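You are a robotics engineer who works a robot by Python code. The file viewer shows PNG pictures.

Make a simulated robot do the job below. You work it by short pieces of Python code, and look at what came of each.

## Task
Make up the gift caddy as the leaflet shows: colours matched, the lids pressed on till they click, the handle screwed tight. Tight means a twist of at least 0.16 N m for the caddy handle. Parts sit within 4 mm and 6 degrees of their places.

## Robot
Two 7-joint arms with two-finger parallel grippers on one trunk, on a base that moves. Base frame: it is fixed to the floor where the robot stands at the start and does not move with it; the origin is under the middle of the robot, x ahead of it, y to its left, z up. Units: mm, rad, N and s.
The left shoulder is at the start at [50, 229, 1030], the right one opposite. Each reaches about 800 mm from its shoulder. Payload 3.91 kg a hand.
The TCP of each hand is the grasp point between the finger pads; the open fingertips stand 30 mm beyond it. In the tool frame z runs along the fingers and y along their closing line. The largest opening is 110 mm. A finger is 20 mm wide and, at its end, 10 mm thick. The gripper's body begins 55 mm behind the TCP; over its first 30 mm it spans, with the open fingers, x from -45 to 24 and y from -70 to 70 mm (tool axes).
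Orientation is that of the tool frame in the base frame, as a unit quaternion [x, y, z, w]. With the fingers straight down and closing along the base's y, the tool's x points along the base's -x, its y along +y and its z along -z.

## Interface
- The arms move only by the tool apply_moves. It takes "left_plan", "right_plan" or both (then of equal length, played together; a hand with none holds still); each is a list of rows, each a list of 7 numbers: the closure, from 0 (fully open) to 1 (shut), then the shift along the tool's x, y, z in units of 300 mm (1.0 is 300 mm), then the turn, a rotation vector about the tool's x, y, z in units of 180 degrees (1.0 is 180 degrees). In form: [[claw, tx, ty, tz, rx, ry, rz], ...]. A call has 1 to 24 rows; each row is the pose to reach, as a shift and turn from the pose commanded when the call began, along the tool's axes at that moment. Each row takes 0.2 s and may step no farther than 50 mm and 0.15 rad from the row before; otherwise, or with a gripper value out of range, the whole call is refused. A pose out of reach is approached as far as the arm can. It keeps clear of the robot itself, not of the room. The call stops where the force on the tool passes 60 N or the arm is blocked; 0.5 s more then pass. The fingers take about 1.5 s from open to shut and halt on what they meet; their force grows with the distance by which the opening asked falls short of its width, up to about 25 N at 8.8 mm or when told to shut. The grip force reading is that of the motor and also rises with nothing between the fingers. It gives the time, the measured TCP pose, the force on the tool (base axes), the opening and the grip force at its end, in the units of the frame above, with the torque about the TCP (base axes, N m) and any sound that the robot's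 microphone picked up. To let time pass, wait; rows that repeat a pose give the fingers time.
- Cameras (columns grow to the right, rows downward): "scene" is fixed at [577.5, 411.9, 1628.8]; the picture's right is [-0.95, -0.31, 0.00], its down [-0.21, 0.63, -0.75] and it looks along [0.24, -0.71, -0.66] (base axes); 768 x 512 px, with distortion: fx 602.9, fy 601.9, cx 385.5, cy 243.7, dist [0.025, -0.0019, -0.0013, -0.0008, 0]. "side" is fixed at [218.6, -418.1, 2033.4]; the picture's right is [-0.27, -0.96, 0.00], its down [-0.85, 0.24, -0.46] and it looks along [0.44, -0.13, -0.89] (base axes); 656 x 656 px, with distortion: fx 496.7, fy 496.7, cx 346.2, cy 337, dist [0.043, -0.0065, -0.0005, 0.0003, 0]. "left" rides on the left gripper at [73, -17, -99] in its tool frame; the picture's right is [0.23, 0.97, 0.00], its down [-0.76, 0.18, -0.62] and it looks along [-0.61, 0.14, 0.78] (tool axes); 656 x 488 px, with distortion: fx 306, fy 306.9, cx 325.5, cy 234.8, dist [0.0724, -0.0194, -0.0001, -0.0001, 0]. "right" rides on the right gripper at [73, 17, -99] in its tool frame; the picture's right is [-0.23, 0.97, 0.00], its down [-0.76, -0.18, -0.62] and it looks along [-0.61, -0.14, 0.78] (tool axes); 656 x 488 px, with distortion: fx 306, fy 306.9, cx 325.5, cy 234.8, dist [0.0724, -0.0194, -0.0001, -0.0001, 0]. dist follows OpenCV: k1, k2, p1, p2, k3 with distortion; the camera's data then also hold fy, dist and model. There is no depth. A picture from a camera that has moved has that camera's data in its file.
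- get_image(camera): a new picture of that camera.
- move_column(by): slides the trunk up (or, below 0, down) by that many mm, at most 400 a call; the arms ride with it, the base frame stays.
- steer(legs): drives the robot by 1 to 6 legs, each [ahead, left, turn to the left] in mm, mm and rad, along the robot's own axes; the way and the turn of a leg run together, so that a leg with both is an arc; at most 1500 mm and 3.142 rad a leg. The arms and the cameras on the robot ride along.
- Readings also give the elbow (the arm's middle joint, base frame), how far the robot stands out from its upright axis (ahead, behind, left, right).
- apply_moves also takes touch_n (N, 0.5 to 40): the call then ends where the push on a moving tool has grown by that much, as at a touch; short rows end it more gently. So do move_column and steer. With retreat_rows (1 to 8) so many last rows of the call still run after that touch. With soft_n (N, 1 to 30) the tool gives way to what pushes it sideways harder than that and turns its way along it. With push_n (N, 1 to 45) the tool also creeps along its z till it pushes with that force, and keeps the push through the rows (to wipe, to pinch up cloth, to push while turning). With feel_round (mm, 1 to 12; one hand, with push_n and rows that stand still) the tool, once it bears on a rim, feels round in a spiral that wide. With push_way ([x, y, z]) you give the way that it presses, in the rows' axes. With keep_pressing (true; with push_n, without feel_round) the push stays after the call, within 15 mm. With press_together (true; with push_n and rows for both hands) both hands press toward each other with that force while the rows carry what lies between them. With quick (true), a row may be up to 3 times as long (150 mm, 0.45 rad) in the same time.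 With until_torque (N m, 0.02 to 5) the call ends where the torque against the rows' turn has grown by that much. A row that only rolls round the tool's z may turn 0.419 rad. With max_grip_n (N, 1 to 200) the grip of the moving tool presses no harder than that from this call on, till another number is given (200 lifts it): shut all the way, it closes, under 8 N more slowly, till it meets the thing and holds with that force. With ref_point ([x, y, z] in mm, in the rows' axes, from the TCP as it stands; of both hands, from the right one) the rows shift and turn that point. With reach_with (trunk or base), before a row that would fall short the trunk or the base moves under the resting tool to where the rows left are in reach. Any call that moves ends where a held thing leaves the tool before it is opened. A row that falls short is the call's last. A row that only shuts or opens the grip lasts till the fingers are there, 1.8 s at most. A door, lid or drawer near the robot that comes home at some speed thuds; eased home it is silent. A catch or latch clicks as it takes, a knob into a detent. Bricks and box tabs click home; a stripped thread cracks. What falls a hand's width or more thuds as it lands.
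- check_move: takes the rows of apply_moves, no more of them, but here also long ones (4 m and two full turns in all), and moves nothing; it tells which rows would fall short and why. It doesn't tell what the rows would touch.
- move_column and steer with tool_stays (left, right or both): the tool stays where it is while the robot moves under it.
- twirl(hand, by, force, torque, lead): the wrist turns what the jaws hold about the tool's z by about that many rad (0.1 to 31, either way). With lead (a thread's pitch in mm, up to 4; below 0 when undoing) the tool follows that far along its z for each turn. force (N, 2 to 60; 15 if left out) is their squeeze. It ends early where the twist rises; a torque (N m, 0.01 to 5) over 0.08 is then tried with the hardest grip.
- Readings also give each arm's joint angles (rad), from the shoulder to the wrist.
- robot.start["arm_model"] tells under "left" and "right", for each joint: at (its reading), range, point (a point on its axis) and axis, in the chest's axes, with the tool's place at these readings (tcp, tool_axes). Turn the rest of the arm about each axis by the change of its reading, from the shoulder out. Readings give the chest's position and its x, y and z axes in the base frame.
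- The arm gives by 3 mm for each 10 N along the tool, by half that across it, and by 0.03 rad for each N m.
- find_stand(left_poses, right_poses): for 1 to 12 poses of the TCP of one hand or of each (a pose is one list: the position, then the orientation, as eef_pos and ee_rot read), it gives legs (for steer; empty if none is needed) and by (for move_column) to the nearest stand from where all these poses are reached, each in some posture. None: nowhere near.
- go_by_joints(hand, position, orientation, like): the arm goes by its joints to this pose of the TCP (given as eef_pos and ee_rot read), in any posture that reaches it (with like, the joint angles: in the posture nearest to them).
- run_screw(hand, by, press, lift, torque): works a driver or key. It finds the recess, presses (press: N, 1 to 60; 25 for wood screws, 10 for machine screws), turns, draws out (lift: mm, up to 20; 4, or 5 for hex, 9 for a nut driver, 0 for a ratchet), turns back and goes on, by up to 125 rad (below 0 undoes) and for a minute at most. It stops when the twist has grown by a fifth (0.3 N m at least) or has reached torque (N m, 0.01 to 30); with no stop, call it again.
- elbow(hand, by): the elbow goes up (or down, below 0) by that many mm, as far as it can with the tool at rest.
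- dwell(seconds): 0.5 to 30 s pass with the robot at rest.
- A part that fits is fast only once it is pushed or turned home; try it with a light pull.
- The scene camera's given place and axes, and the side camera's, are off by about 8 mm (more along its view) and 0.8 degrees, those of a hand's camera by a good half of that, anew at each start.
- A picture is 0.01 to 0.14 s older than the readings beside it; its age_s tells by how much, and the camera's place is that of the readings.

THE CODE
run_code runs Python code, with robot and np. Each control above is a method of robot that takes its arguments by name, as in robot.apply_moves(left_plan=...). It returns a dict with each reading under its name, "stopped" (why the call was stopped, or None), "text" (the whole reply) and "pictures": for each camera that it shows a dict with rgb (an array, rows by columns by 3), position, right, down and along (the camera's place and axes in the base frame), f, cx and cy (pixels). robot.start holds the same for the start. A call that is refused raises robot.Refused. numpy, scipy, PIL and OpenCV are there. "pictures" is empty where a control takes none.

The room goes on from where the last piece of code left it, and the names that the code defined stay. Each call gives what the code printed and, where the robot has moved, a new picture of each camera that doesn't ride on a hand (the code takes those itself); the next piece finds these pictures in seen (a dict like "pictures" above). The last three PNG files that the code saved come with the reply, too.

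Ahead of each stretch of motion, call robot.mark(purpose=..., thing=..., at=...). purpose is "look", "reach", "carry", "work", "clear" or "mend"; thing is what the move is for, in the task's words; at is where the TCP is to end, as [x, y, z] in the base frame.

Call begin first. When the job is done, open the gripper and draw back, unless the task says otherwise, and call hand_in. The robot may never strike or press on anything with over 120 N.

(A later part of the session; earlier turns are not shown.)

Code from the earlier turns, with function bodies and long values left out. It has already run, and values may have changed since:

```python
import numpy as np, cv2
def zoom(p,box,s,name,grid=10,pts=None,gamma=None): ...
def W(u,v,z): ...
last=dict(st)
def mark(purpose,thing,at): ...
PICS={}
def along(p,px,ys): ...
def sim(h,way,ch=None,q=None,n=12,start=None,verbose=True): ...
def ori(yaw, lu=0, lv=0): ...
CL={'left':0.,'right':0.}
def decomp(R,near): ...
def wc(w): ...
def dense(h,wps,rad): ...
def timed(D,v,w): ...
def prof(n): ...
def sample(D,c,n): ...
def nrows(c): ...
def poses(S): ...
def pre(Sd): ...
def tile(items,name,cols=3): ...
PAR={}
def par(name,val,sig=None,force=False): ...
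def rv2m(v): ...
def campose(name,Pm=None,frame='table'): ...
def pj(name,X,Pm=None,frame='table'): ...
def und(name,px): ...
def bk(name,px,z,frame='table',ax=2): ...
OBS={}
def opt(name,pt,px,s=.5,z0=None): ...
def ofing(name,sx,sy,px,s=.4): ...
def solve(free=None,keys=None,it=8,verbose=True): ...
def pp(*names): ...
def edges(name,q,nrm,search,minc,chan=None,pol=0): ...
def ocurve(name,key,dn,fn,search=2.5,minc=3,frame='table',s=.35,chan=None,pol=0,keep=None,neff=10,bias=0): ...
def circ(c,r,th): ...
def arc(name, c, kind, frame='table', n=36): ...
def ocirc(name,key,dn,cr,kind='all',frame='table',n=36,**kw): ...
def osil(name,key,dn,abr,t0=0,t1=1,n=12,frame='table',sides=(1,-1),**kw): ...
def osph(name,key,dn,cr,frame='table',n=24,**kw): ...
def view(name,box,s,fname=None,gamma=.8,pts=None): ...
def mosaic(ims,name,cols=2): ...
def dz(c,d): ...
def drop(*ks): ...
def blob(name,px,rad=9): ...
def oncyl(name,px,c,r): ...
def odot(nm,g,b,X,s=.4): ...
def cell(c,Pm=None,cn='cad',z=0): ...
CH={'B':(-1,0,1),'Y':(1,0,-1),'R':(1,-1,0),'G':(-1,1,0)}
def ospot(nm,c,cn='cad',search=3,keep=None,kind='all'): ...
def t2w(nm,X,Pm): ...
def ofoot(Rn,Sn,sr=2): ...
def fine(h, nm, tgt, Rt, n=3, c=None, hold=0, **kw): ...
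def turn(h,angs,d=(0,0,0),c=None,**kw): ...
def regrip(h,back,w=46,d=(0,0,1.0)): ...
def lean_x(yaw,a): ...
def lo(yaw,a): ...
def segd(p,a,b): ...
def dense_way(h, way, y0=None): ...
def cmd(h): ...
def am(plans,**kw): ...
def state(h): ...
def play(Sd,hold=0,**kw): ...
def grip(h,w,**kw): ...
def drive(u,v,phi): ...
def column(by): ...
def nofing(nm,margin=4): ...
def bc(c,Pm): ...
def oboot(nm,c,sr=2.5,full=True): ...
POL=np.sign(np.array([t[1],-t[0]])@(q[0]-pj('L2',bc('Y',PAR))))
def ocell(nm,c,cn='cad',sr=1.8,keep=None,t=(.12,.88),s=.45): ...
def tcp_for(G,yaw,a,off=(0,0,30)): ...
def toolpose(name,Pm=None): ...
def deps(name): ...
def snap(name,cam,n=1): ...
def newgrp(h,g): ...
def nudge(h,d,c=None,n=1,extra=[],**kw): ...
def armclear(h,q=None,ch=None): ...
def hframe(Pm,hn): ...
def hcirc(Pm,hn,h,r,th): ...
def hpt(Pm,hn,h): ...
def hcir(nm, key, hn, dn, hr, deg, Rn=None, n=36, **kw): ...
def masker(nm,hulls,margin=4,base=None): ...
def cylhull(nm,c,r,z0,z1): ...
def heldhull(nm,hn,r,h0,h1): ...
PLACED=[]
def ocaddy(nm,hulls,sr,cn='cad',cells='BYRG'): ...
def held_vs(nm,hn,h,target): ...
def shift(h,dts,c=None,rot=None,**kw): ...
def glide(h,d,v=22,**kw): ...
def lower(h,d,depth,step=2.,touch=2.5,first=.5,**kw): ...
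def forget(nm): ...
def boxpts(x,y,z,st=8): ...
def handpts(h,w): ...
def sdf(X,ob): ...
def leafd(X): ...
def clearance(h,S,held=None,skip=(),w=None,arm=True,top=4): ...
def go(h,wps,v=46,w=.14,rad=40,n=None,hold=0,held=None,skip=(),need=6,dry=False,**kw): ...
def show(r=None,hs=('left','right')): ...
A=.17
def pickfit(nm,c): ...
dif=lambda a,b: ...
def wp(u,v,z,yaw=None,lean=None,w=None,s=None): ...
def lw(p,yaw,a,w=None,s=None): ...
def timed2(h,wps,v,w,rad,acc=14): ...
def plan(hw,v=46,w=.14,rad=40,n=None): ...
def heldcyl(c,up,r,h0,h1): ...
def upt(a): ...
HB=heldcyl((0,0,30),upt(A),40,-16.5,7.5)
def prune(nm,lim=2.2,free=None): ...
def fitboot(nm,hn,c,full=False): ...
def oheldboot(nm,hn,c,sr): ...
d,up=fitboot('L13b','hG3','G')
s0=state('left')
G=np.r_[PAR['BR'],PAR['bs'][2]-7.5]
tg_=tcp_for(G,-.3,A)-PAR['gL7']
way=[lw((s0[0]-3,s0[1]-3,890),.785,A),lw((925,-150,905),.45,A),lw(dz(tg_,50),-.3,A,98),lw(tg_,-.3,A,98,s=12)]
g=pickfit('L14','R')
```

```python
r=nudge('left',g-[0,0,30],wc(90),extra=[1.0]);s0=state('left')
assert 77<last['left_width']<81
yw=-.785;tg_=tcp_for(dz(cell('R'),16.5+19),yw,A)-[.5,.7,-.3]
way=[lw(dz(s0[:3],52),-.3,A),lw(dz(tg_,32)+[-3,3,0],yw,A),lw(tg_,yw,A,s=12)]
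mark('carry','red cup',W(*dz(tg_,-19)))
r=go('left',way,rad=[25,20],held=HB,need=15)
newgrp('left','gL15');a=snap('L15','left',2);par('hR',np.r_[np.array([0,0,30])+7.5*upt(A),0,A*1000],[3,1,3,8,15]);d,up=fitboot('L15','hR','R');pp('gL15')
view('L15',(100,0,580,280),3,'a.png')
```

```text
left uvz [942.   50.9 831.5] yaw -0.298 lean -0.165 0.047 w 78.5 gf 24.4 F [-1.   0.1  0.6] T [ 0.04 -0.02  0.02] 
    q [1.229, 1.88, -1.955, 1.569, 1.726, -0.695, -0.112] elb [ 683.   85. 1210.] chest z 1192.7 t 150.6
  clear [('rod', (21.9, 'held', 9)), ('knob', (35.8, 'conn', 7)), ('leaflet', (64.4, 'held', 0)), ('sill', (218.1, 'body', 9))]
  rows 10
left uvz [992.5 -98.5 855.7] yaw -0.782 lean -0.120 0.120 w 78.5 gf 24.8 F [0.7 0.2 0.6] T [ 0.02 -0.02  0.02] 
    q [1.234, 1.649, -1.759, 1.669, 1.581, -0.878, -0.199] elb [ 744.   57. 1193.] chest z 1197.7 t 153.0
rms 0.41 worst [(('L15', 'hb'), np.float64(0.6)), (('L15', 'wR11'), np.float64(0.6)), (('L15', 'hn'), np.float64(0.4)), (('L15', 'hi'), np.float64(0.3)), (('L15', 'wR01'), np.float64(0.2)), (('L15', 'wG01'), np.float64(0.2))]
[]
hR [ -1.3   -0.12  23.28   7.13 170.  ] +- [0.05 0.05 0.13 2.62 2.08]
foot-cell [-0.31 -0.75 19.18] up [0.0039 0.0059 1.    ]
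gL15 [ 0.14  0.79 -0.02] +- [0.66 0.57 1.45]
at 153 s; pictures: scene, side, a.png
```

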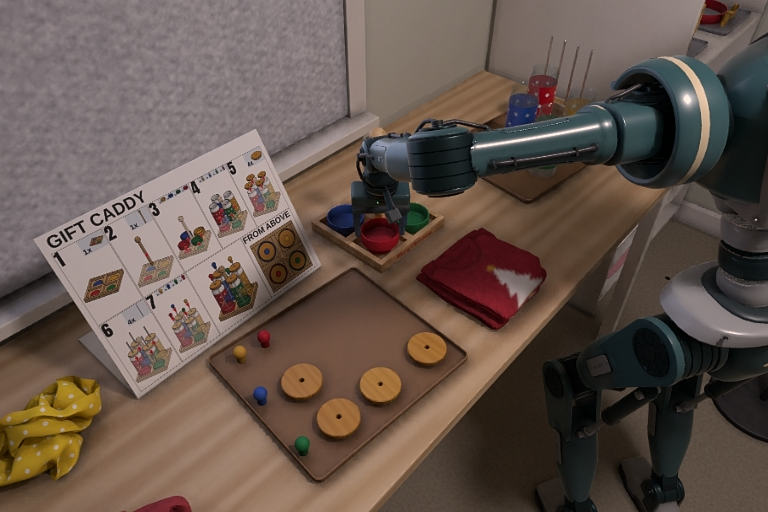

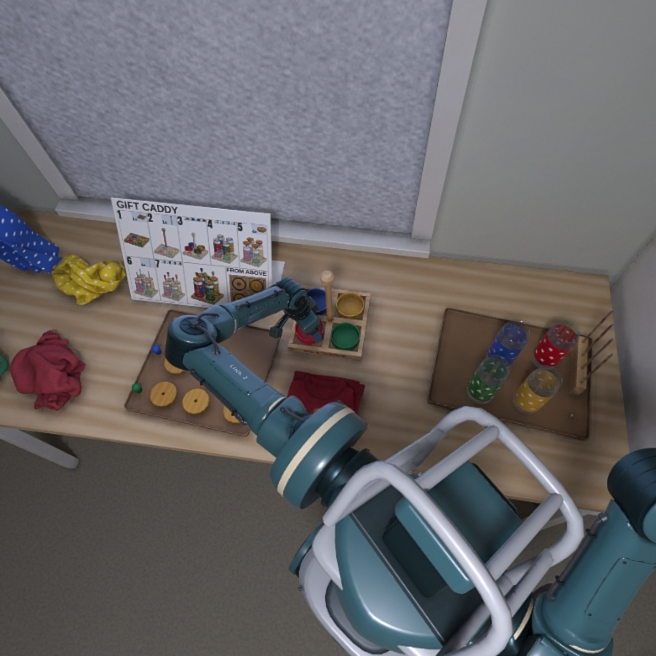

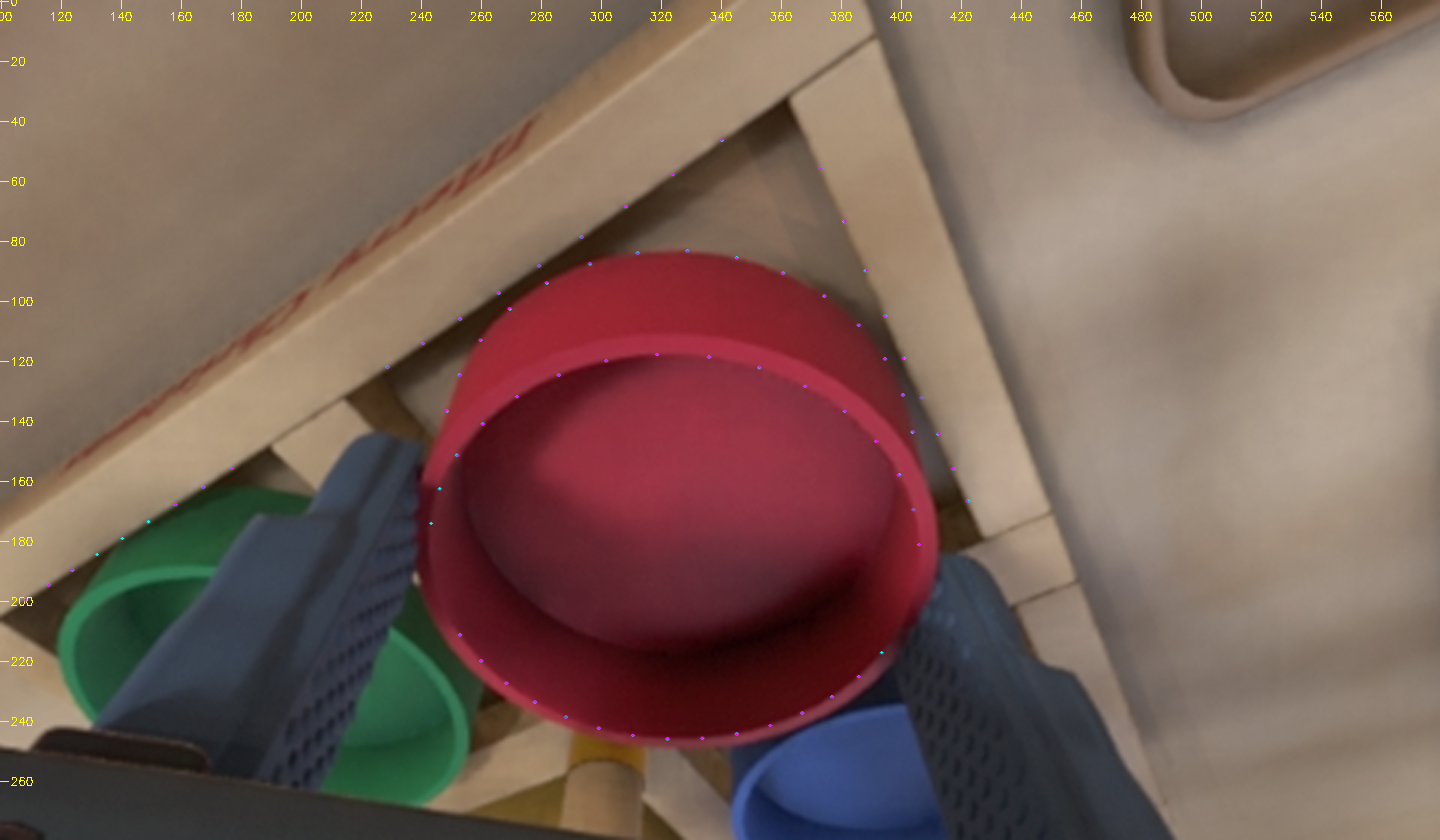

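```python
def ocorner(nm,px,sa,sb,ia,ib,s=.7,cn='cad'):
    OBS[(nm,'cc',px)]=(deps(nm)+[cn,'cw'],lambda Pm:(pj(nm,cell((sa*Pm['cw'][ia],sb*Pm['cw'][ib]),Pm,cn,z=Pm['cw'][3]),Pm)-px)/s)
for a_ in[((190.3,149),-1,-1,1,0),((215,132),-1,1,1,0),((427.5,178.7),-1,1,0,1),((438,201.7),1,1,0,1),((363,32.3),-1,1,1,1)]: ocorner('L15',*a_)
d,up=fitboot('L15','hR','R');pp('gL15')
r=lower('left',-d[:2]*.8,d[2]+1.,touch=3.5)
a=snap('L16','left',1);par('hR2',PAR['hR'],[.3,.3,.3,4,15]);d,up=fitboot('L16','hR2','R');view('L16',(100,0,580,280),2.5,'b.png');forget('L16')
```

```text
rms 0.88 worst [(('L15', 'cc', (190.3, 149)), np.float64(1.7)), (('L15', 'cc', (363, 32.3)), np.float64(1.4)), (('L15', 'cc', (438, 201.7)), np.float64(1.1)), (('L15', 'cc', (215, 132)), np.float64(0.9)), (('L15', 'cc', (427.5, 178.7)), np.float64(0.8)), (('L15', 'hb'), np.float64(0.6))]
[]
hR [ -1.3   -0.12  23.28   7.13 170.  ] +- [0.05 0.05 0.13 2.62 2.08]
foot-cell [-0.36 -0.74 19.19] up [0.0039 0.006  1.    ]
gL15 [ 0.1   0.8  -0.02] +- [0.57 0.56 0.65]
STOPPED: stopped in row 7 (left hand): the force on the tool changed by as much as was asked; the commanded pose now li
left uvz [992.3 -95.9 849.3] yaw -0.782 lean -0.120 0.120 w 78.5 gf 25.2 F [-0.3 -0.1  0. ] T [-0.04  0.02 -0.01] 
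    q [1.218, 1.639, -1.768, 1.655, 1.587, -0.853, -0.204] elb [ 745.   53. 1191.] chest z 1197.7 t 154.9
rms 0.86 worst [(('L15', 'cc', (190.3, 149)), np.float64(1.7)), (('L15', 'cc', (363, 32.3)), np.float64(1.4)), (('L15', 'cc', (438, 201.7)), np.float64(1.1)), (('L16', 'hb'), np.float64(1.0)), (('L16', 'wR11'), np.float64(1.0)), (('L15', 'cc', (215, 132)), np.float64(0.9))]
[]
hR2 [ -1.52  -0.11  23.51   8.09 184.23] +- [0.05 0.05 0.12 2.28 2.06]
foot-cell [-0.82  0.86 11.5 ] up [ 0.0144 -0.0036  0.9999]
at 155 s; pictures: scene, side, b.png
```

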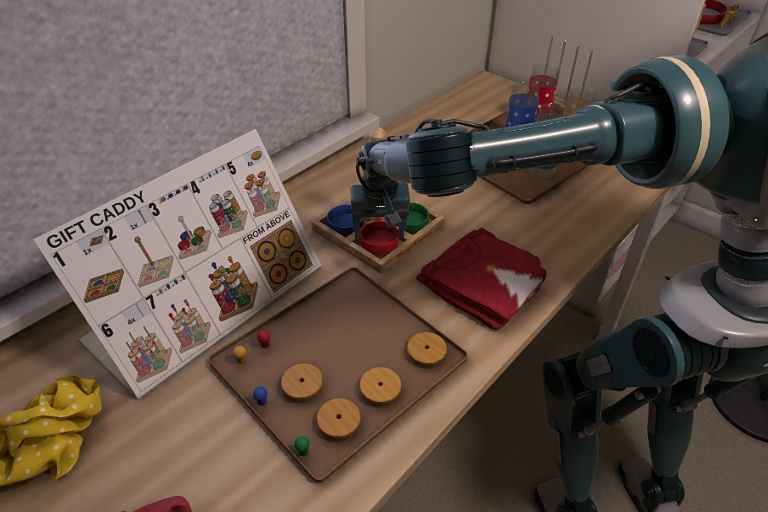

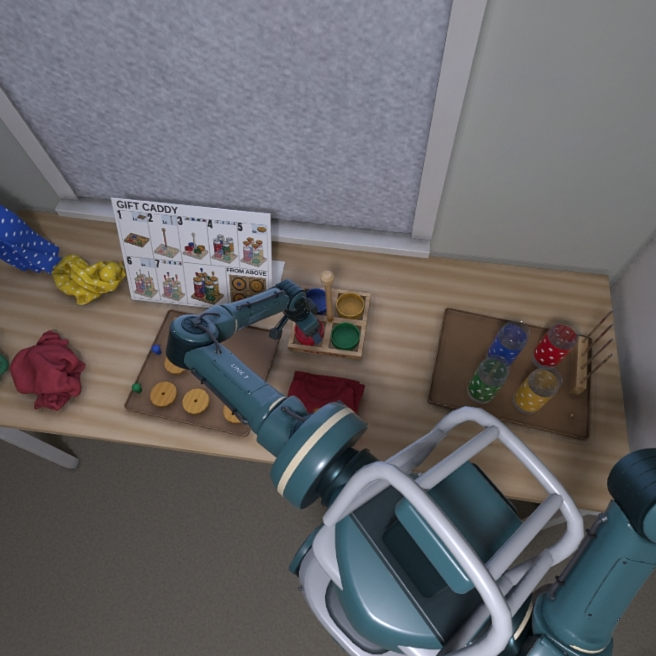

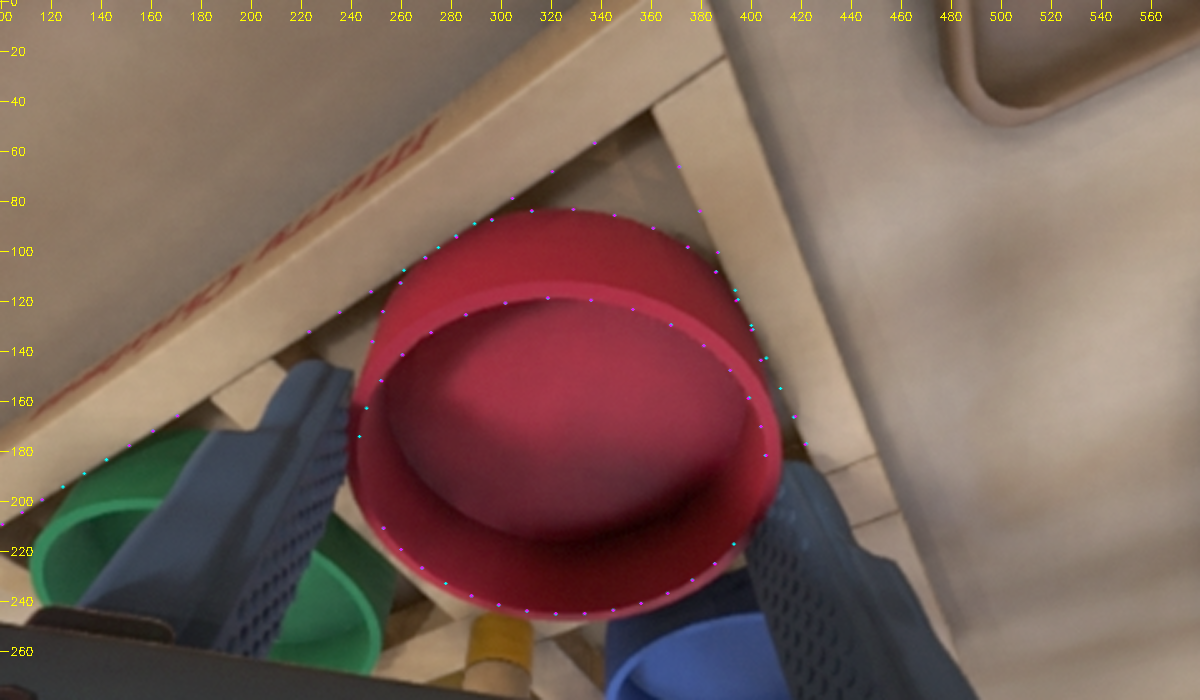

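```python
r=lower('left',-d[:2]*.9,d[2]+1.,touch=3.5)
a=snap('L17','left',1);par('hR3',PAR['hR2'],[.3,.3,.3,4,15]);d,up=fitboot('L17','hR3','R');view('L17',(100,0,580,280),2.5,'b.png');forget('L17')
```

```text
STOPPED: stopped in row 3 (left hand): the force on the tool changed by as much as was asked; the commanded pose now li
left uvz [992.3 -96.2 848.9] yaw -0.782 lean -0.121 0.123 w 78.5 gf 25.1 F [-1.  -0.5  0. ] T [-0.07  0.03  0.02] 
    q [1.216, 1.639, -1.766, 1.655, 1.588, -0.85, -0.206] elb [ 745.   53. 1191.] chest z 1197.7 t 156.1
rms 0.88 worst [(('L15', 'cc', (190.3, 149)), np.float64(1.7)), (('L15', 'cc', (363, 32.3)), np.float64(1.4)), (('L17', 'hb'), np.float64(1.3)), (('L15', 'cc', (438, 201.7)), np.float64(1.1)), (('L17', 'wR11'), np.float64(0.9)), (('L15', 'cc', (215, 132)), np.float64(0.9))]
[]
hR3 [ -1.72  -0.08  23.59   8.37 211.52] +- [0.05 0.05 0.13 2.23 2.06]
foot-cell [-1.15  0.9  11.08] up [ 0.033  -0.0208  0.9992]
at 156 s; pictures: scene, side, b.png
```

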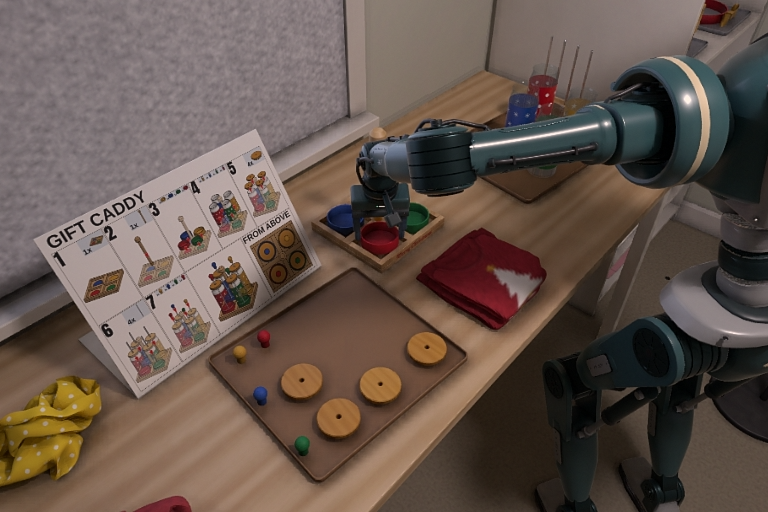

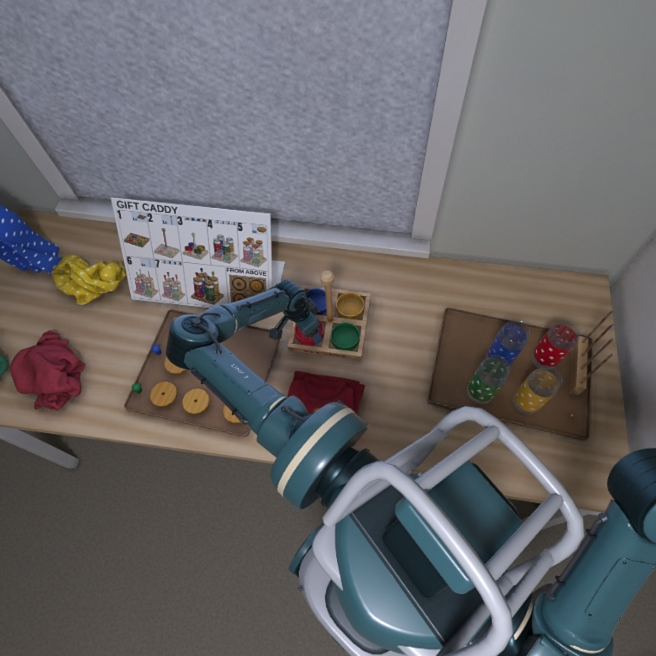

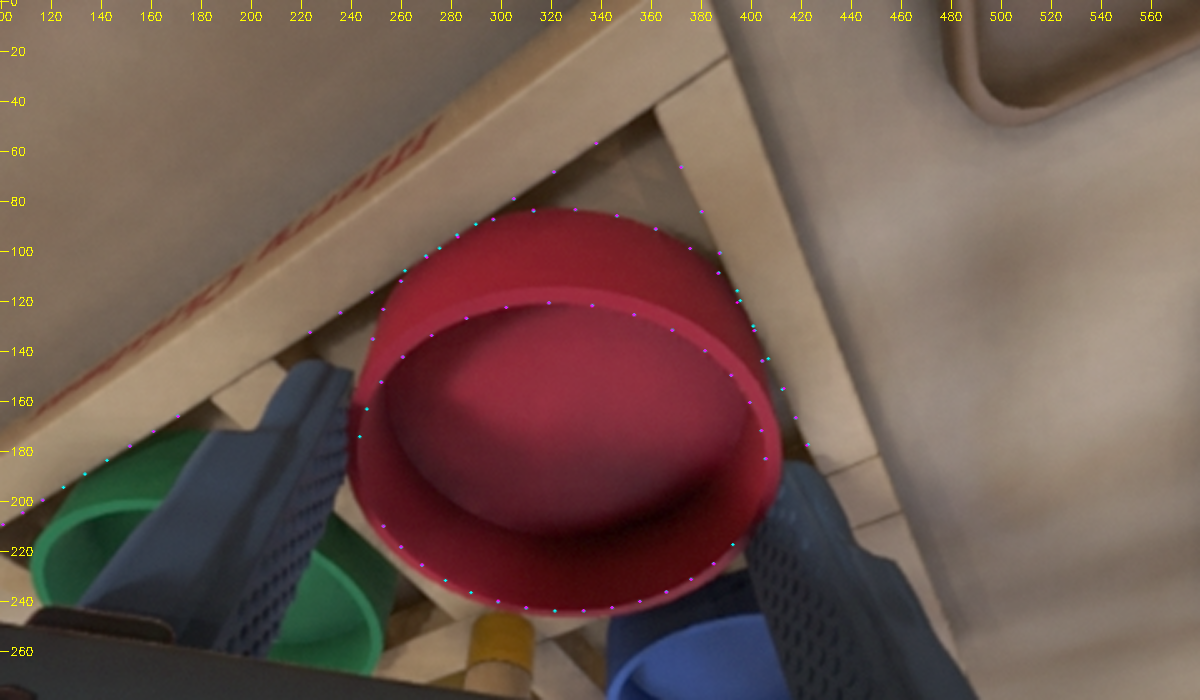

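```python
def align(h,nm,Xt,upt_,target,level=True,n=3,pre_up=0,**kw):
    t,R=toolpose(nm);up=R@upt_;rv=np.cross(up,[0,0,1.]) if level else np.zeros(3);R2=rv2m(rv)@R
    d=np.array(target)-R2@Xt-t;s=np.cumsum(prof(n));s/=s[-1]
    rows=[[CL[h]]+[float(x) for x in np.r_[R.T@[0,0,pre_up]/300,0,0,0]]] if pre_up else []
    for k in s:
        kk=min(1,k*1.5);dd=np.r_[d[:2]*kk,pre_up+(d[2]-pre_up)*k]
        rows.append([CL[h]]+[float(x) for x in np.r_[R.T@dd/300,R.T@rv*kk/np.pi]])
    r=am({h:rows},**kw);show(r,(h,));return r
mark('mend','red cup',W(992,-97,853))
r=align('left','L17',hpt(PAR,'hR3',-24),hframe(PAR,'hR3')[3],cell('R')+[.3,-.3,15.5],n=2,pre_up=3)
a=snap('L18','left',1);par('hR4',PAR['hR3'],[.3,.3,.3,4,15]);d,up=fitboot('L18','hR4','R');view('L18',(100,0,580,280),2.5,'b.png');forget('L18')
```

```text
left uvz [993.9 -96.9 853.2] yaw -0.784 lean -0.151 0.139 w 78.5 gf 25.0 F [-0.2 -0.4  0.2] T [ 0.   -0.01  0.  ] 
    q [1.215, 1.658, -1.763, 1.676, 1.581, -0.82, -0.204] elb [ 743.   59. 1197.] chest z 1197.7 t 157.1
rms 0.78 worst [(('L15', 'cc', (190.3, 149)), np.float64(1.7)), (('L15', 'cc', (363, 32.3)), np.float64(1.4)), (('L15', 'cc', (438, 201.7)), np.float64(1.1)), (('L15', 'cc', (215, 132)), np.float64(0.9)), (('L15', 'cc', (427.5, 178.7)), np.float64(0.8)), (('L15', 'wR11'), np.float64(0.6))]
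[]
hR4 [ -1.61  -0.11  23.4    6.37 215.77] +- [0.05 0.05 0.12 2.21 1.95]
foot-cell [ 1.27 -0.74 16.17] up [ 0.0047 -0.0096  0.9999]
at 157 s; pictures: scene, side, b.png
```

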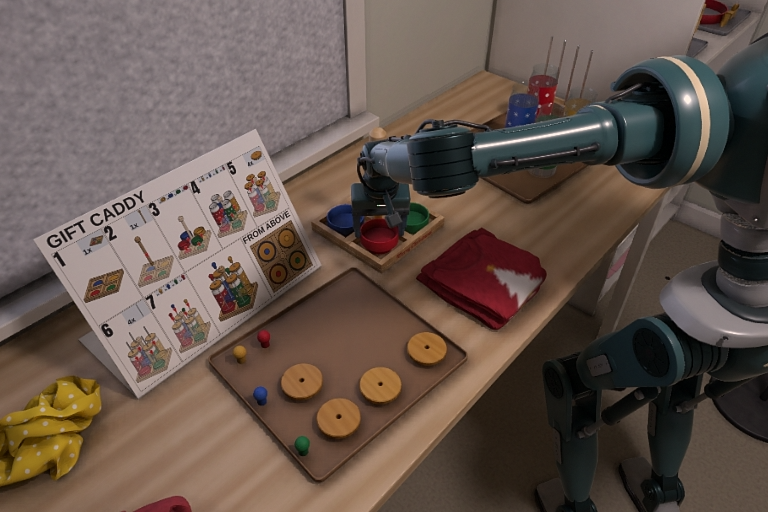

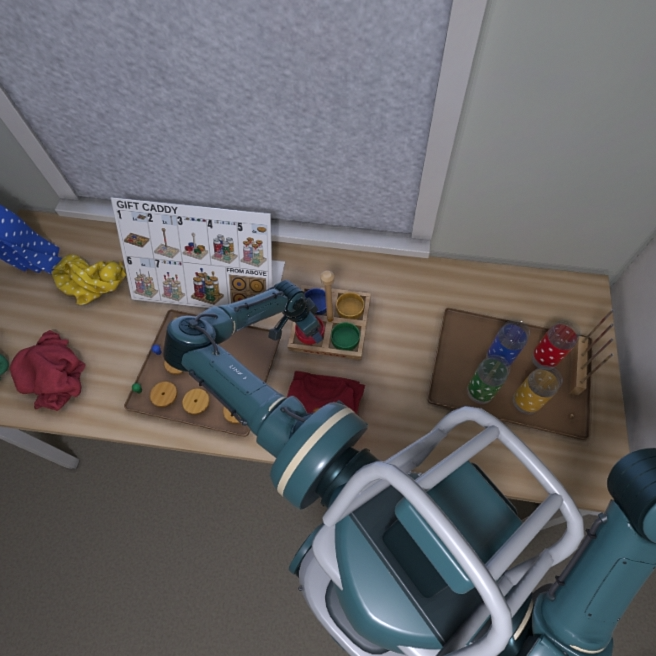

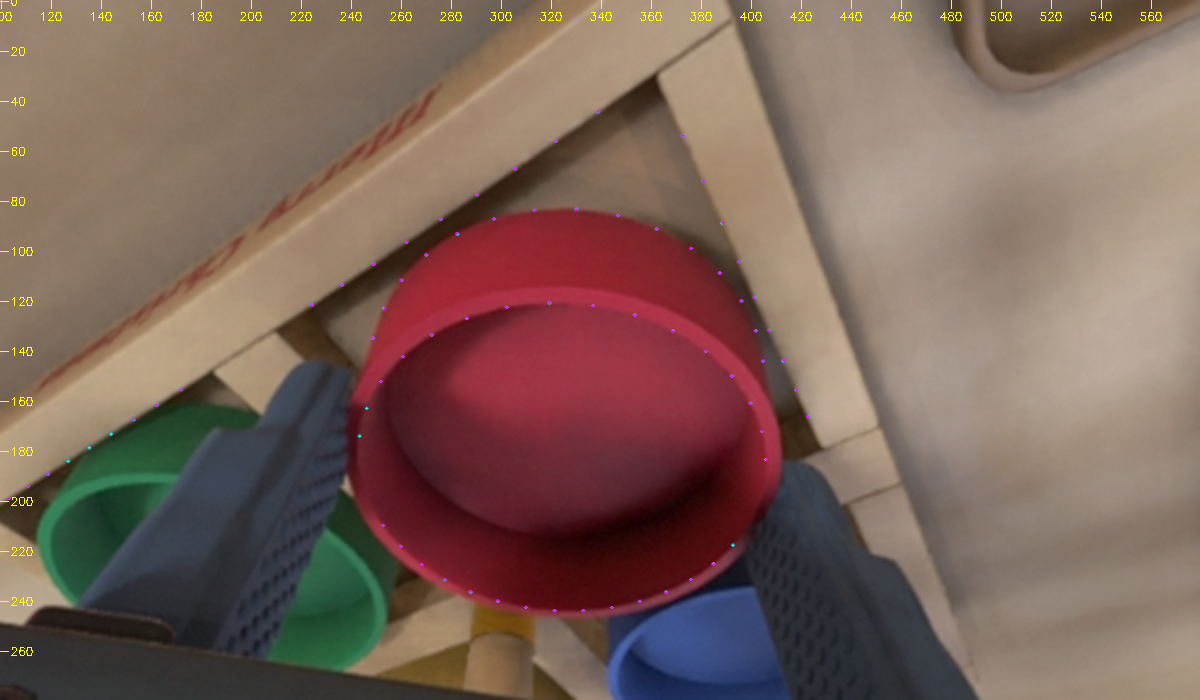

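```python
mark('carry','red cup',W(993,-97,839))
r=lower('left',(-.4,0),d[2]+1.,touch=3.5)
a=snap('L19','left',1);par('hR5',PAR['hR4'],[.3,.3,.3,4,15]);d,up=fitboot('L19','hR5','R');view('L19',(100,0,580,280),2.5,'b.png');forget('L19')
```

```text
STOPPED: stopped in row 4 (left hand): the force on the tool changed by as much as was asked; the commanded pose now li
left uvz [993.  -97.6 850.3] yaw -0.784 lean -0.153 0.141 w 78.5 gf 25.0 F [ 0.2 -0.4  0.4] T [-0.06 -0.01  0.  ] 
    q [1.208, 1.655, -1.768, 1.674, 1.581, -0.806, -0.202] elb [ 746.   56. 1196.] chest z 1197.7 t 158.4
rms 0.79 worst [(('L15', 'cc', (190.3, 149)), np.float64(1.7)), (('L15', 'cc', (363, 32.3)), np.float64(1.4)), (('L15', 'cc', (438, 201.7)), np.float64(1.1)), (('L15', 'cc', (215, 132)), np.float64(0.9)), (('L15', 'cc', (427.5, 178.7)), np.float64(0.8)), (('L19', 'wR11'), np.float64(0.6))]
[]
hR5 [ -1.6   -0.11  23.43   5.78 210.99] +- [0.05 0.05 0.12 2.22 1.98]
foot-cell [ 0.25 -1.28 12.62] up [-0.0001 -0.0042  1.    ]
at 158 s; pictures: scene, side, b.png
```

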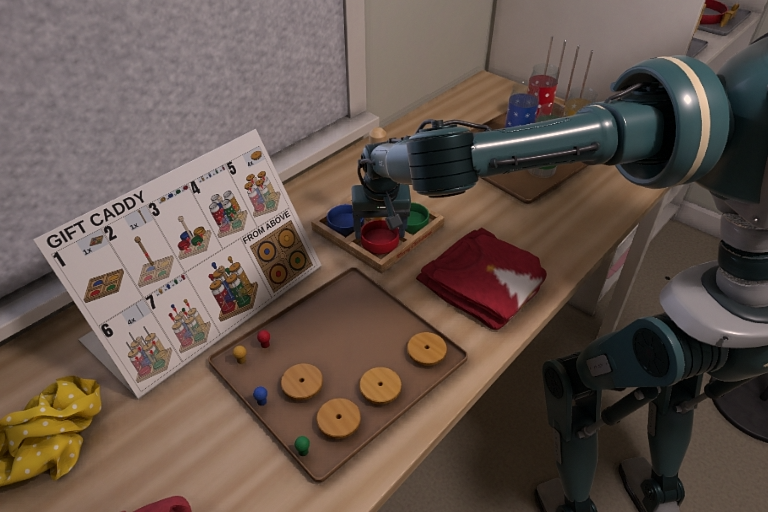

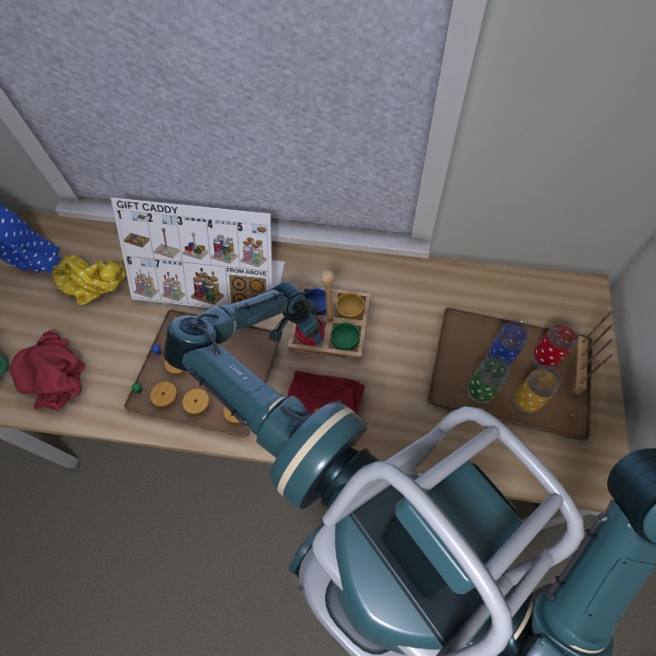

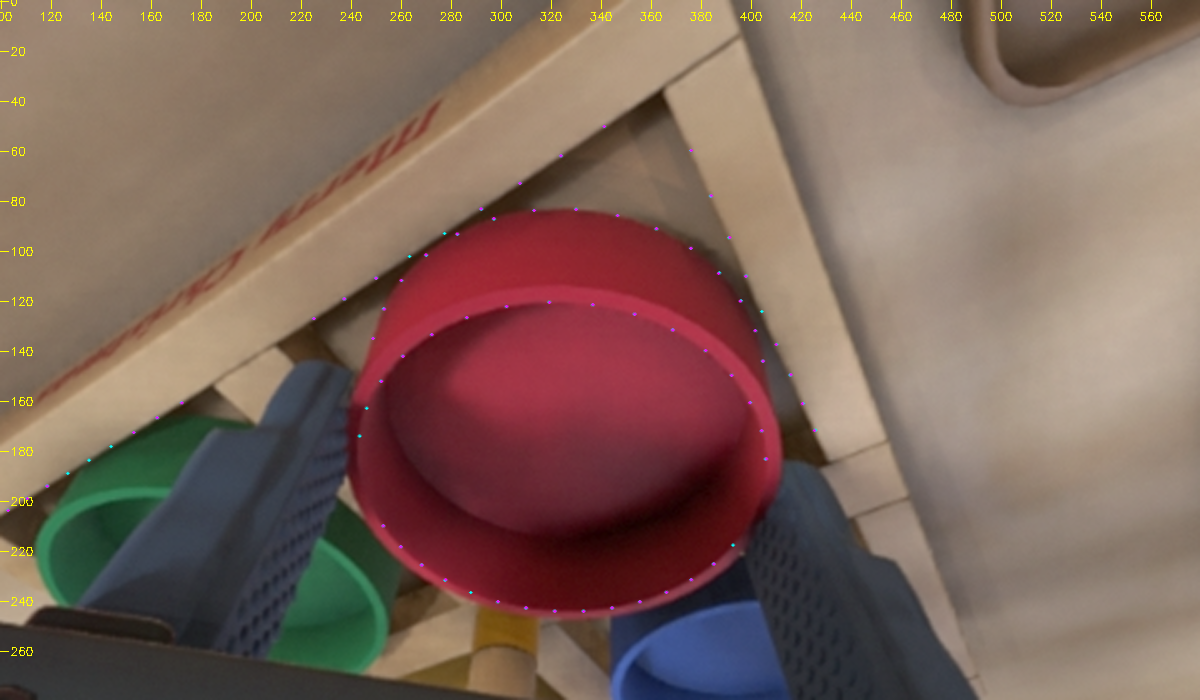

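```python
r=shift('left',[(-.1,1.3,.2)]*3+[(-.1,1.3,-z) for z in np.arange(1.5,14,2)],touch_n=3.5)
a=snap('L20','left',1);par('hR6',PAR['hR5'],[.3,.3,.3,4,15]);d,up=fitboot('L20','hR6','R');view('L20',(100,0,580,280),2.5,'b.png');forget('L20')
```

```text
STOPPED: stopped in row 10 (left hand): the force on the tool changed by as much as was asked; the commanded pose now l
left uvz [992.9 -97.  838.5] yaw -0.784 lean -0.153 0.141 w 78.5 gf 24.8 F [-0.2  0.5 -0.5] T [-0.01 -0.01 -0.01] 
    q [1.189, 1.637, -1.78, 1.651, 1.588, -0.775, -0.209] elb [ 748.   54. 1194.] chest z 1197.7 t 161.0
rms 0.99 worst [(('L20', 'hb'), np.float64(2.4)), (('L15', 'cc', (190.3, 149)), np.float64(1.7)), (('L15', 'cc', (363, 32.3)), np.float64(1.4)), (('L15', 'cc', (438, 201.7)), np.float64(1.0)), (('L15', 'cc', (427.5, 178.7)), np.float64(0.9)), (('L15', 'cc', (215, 132)), np.float64(0.9))]
[('L20', 'hb')]
hR6 [ -1.61  -0.08  23.43   6.01 208.72] +- [0.1  0.06 0.19 2.46 3.4 ]
foot-cell [1.02 0.4  1.46] up [-0.0014 -0.003   1.    ]
at 161 s; pictures: scene, side, b.png
```

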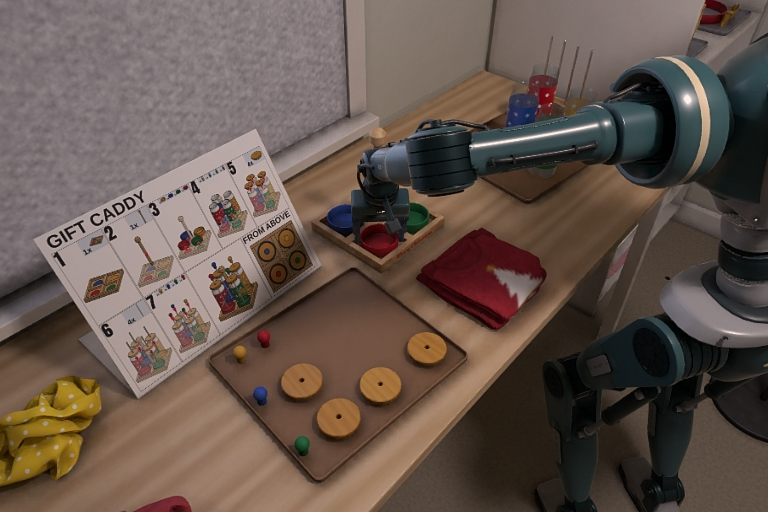

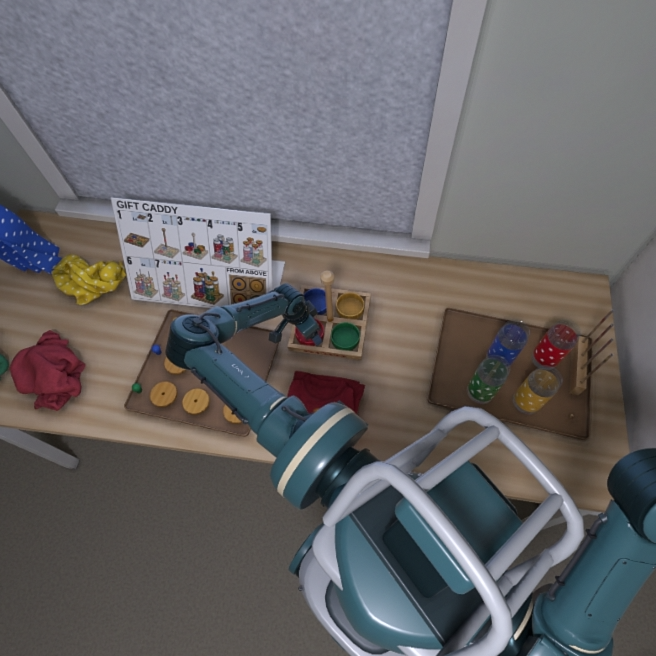

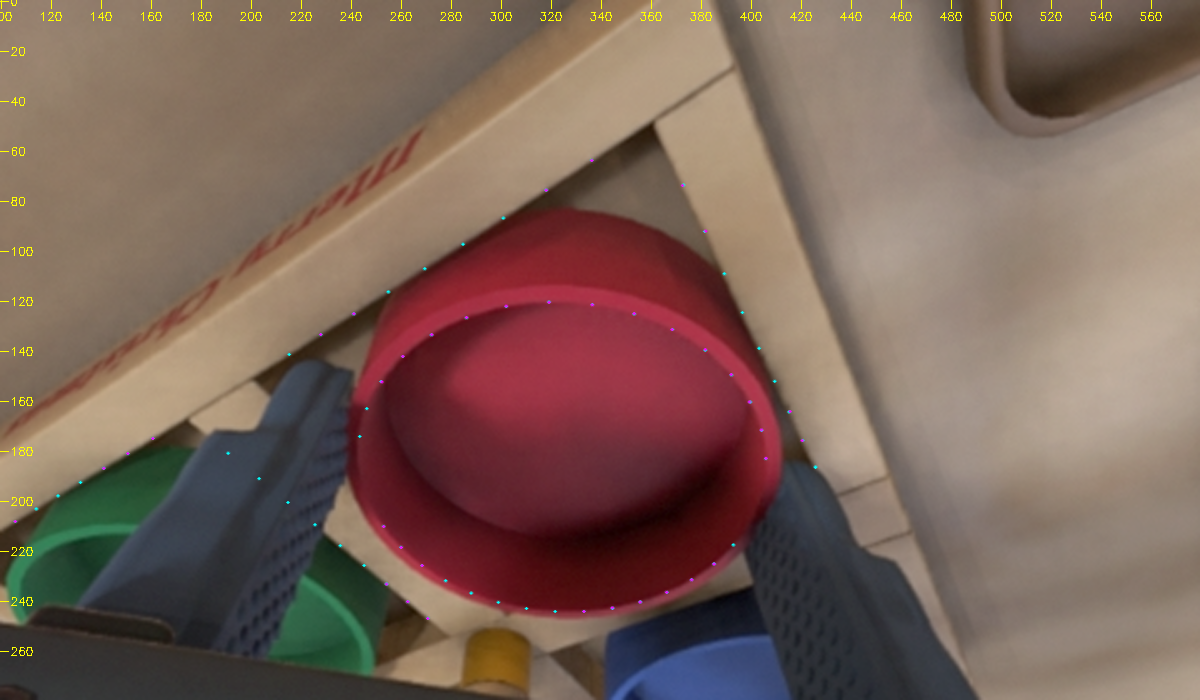

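```python
PLACED.append('R');mark('clear','red cup',W(800,60,960))
r=grip('left',90);s0=state('left')
r=go('left',[lw((s0[0]-3,s0[1]+3,900),-.785,.2),lw((800,60,960),-.5,.1,92)],rad=30,need=15)
a=snap('L21','left',2);snap('S21','scene',3);snap('D21','side',3)
mosaic([zoom(PICS['S21'],(305,170,450,280),5,None),zoom(PICS['D21'],(280,275,385,370),6,None)],'b.png')
par('gq',[918,808,31.5,943,783],[5,8,3,5,3]) # band top, band bottom, rim r, rim z, foot z
GL={'B':'gb','Y':'gy','R':'gr','G':'gg'}
def gc(c,Pm,z): return np.r_[Pm[GL[c]][:2],z]
for nm,c in(('R1','Y'),('R1','G'),('R2','R'),('R2','B'),('R3','B')):
    pts=np.vstack([pj(nm,circ(gc(c,PAR,z),r_,np.linspace(0,6.28,60))) for z,r_ in((918,35.7),(808,35.7),(943,31.5),(783,35.7))])
    PICS[nm]['pts']=np.vstack([PICS[nm].get('pts',np.zeros((0,2))),pts])
mosaic([zoom(PICS['R1'],(70,0,330,190),3.6,None,pts=PICS['R1']['pts']),zoom(PICS['R2'],(20,10,220,280),3.6,None,pts=PICS['R2']['pts'])],'a.png')
```

```text
left uvz [992.9 -97.  838.4] yaw -0.784 lean -0.153 0.141 w 89.5 gf 0.0 F [-0.5 -0.6  0.4] T [-0.01 -0.   -0.02] 
    q [1.189, 1.637, -1.78, 1.651, 1.59, -0.775, -0.211] elb [ 748.   54. 1194.] chest z 1197.7 t 161.6
  clear [('rod', (34.8, 'conn', 0)), ('knob', (39.2, 'conn', 1)), ('leaflet', (77.7, 'finger', 0)), ('sill', (219.6, 'body', 0))]
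  rows 11
left uvz [801.2  61.6 960.7] yaw -0.506 lean -0.092 0.049 w 91.6 gf 0.0 F [0.2 0.3 0.6] T [ 0.03 -0.01  0.03] 
    q [1.232, 2.478, -1.702, 2.065, 1.695, -1.051, -0.391] elb [ 508.   87. 1269.] chest z 1196.8 t 164.2
at 164 s; pictures: scene, side, b.png, a.png
```

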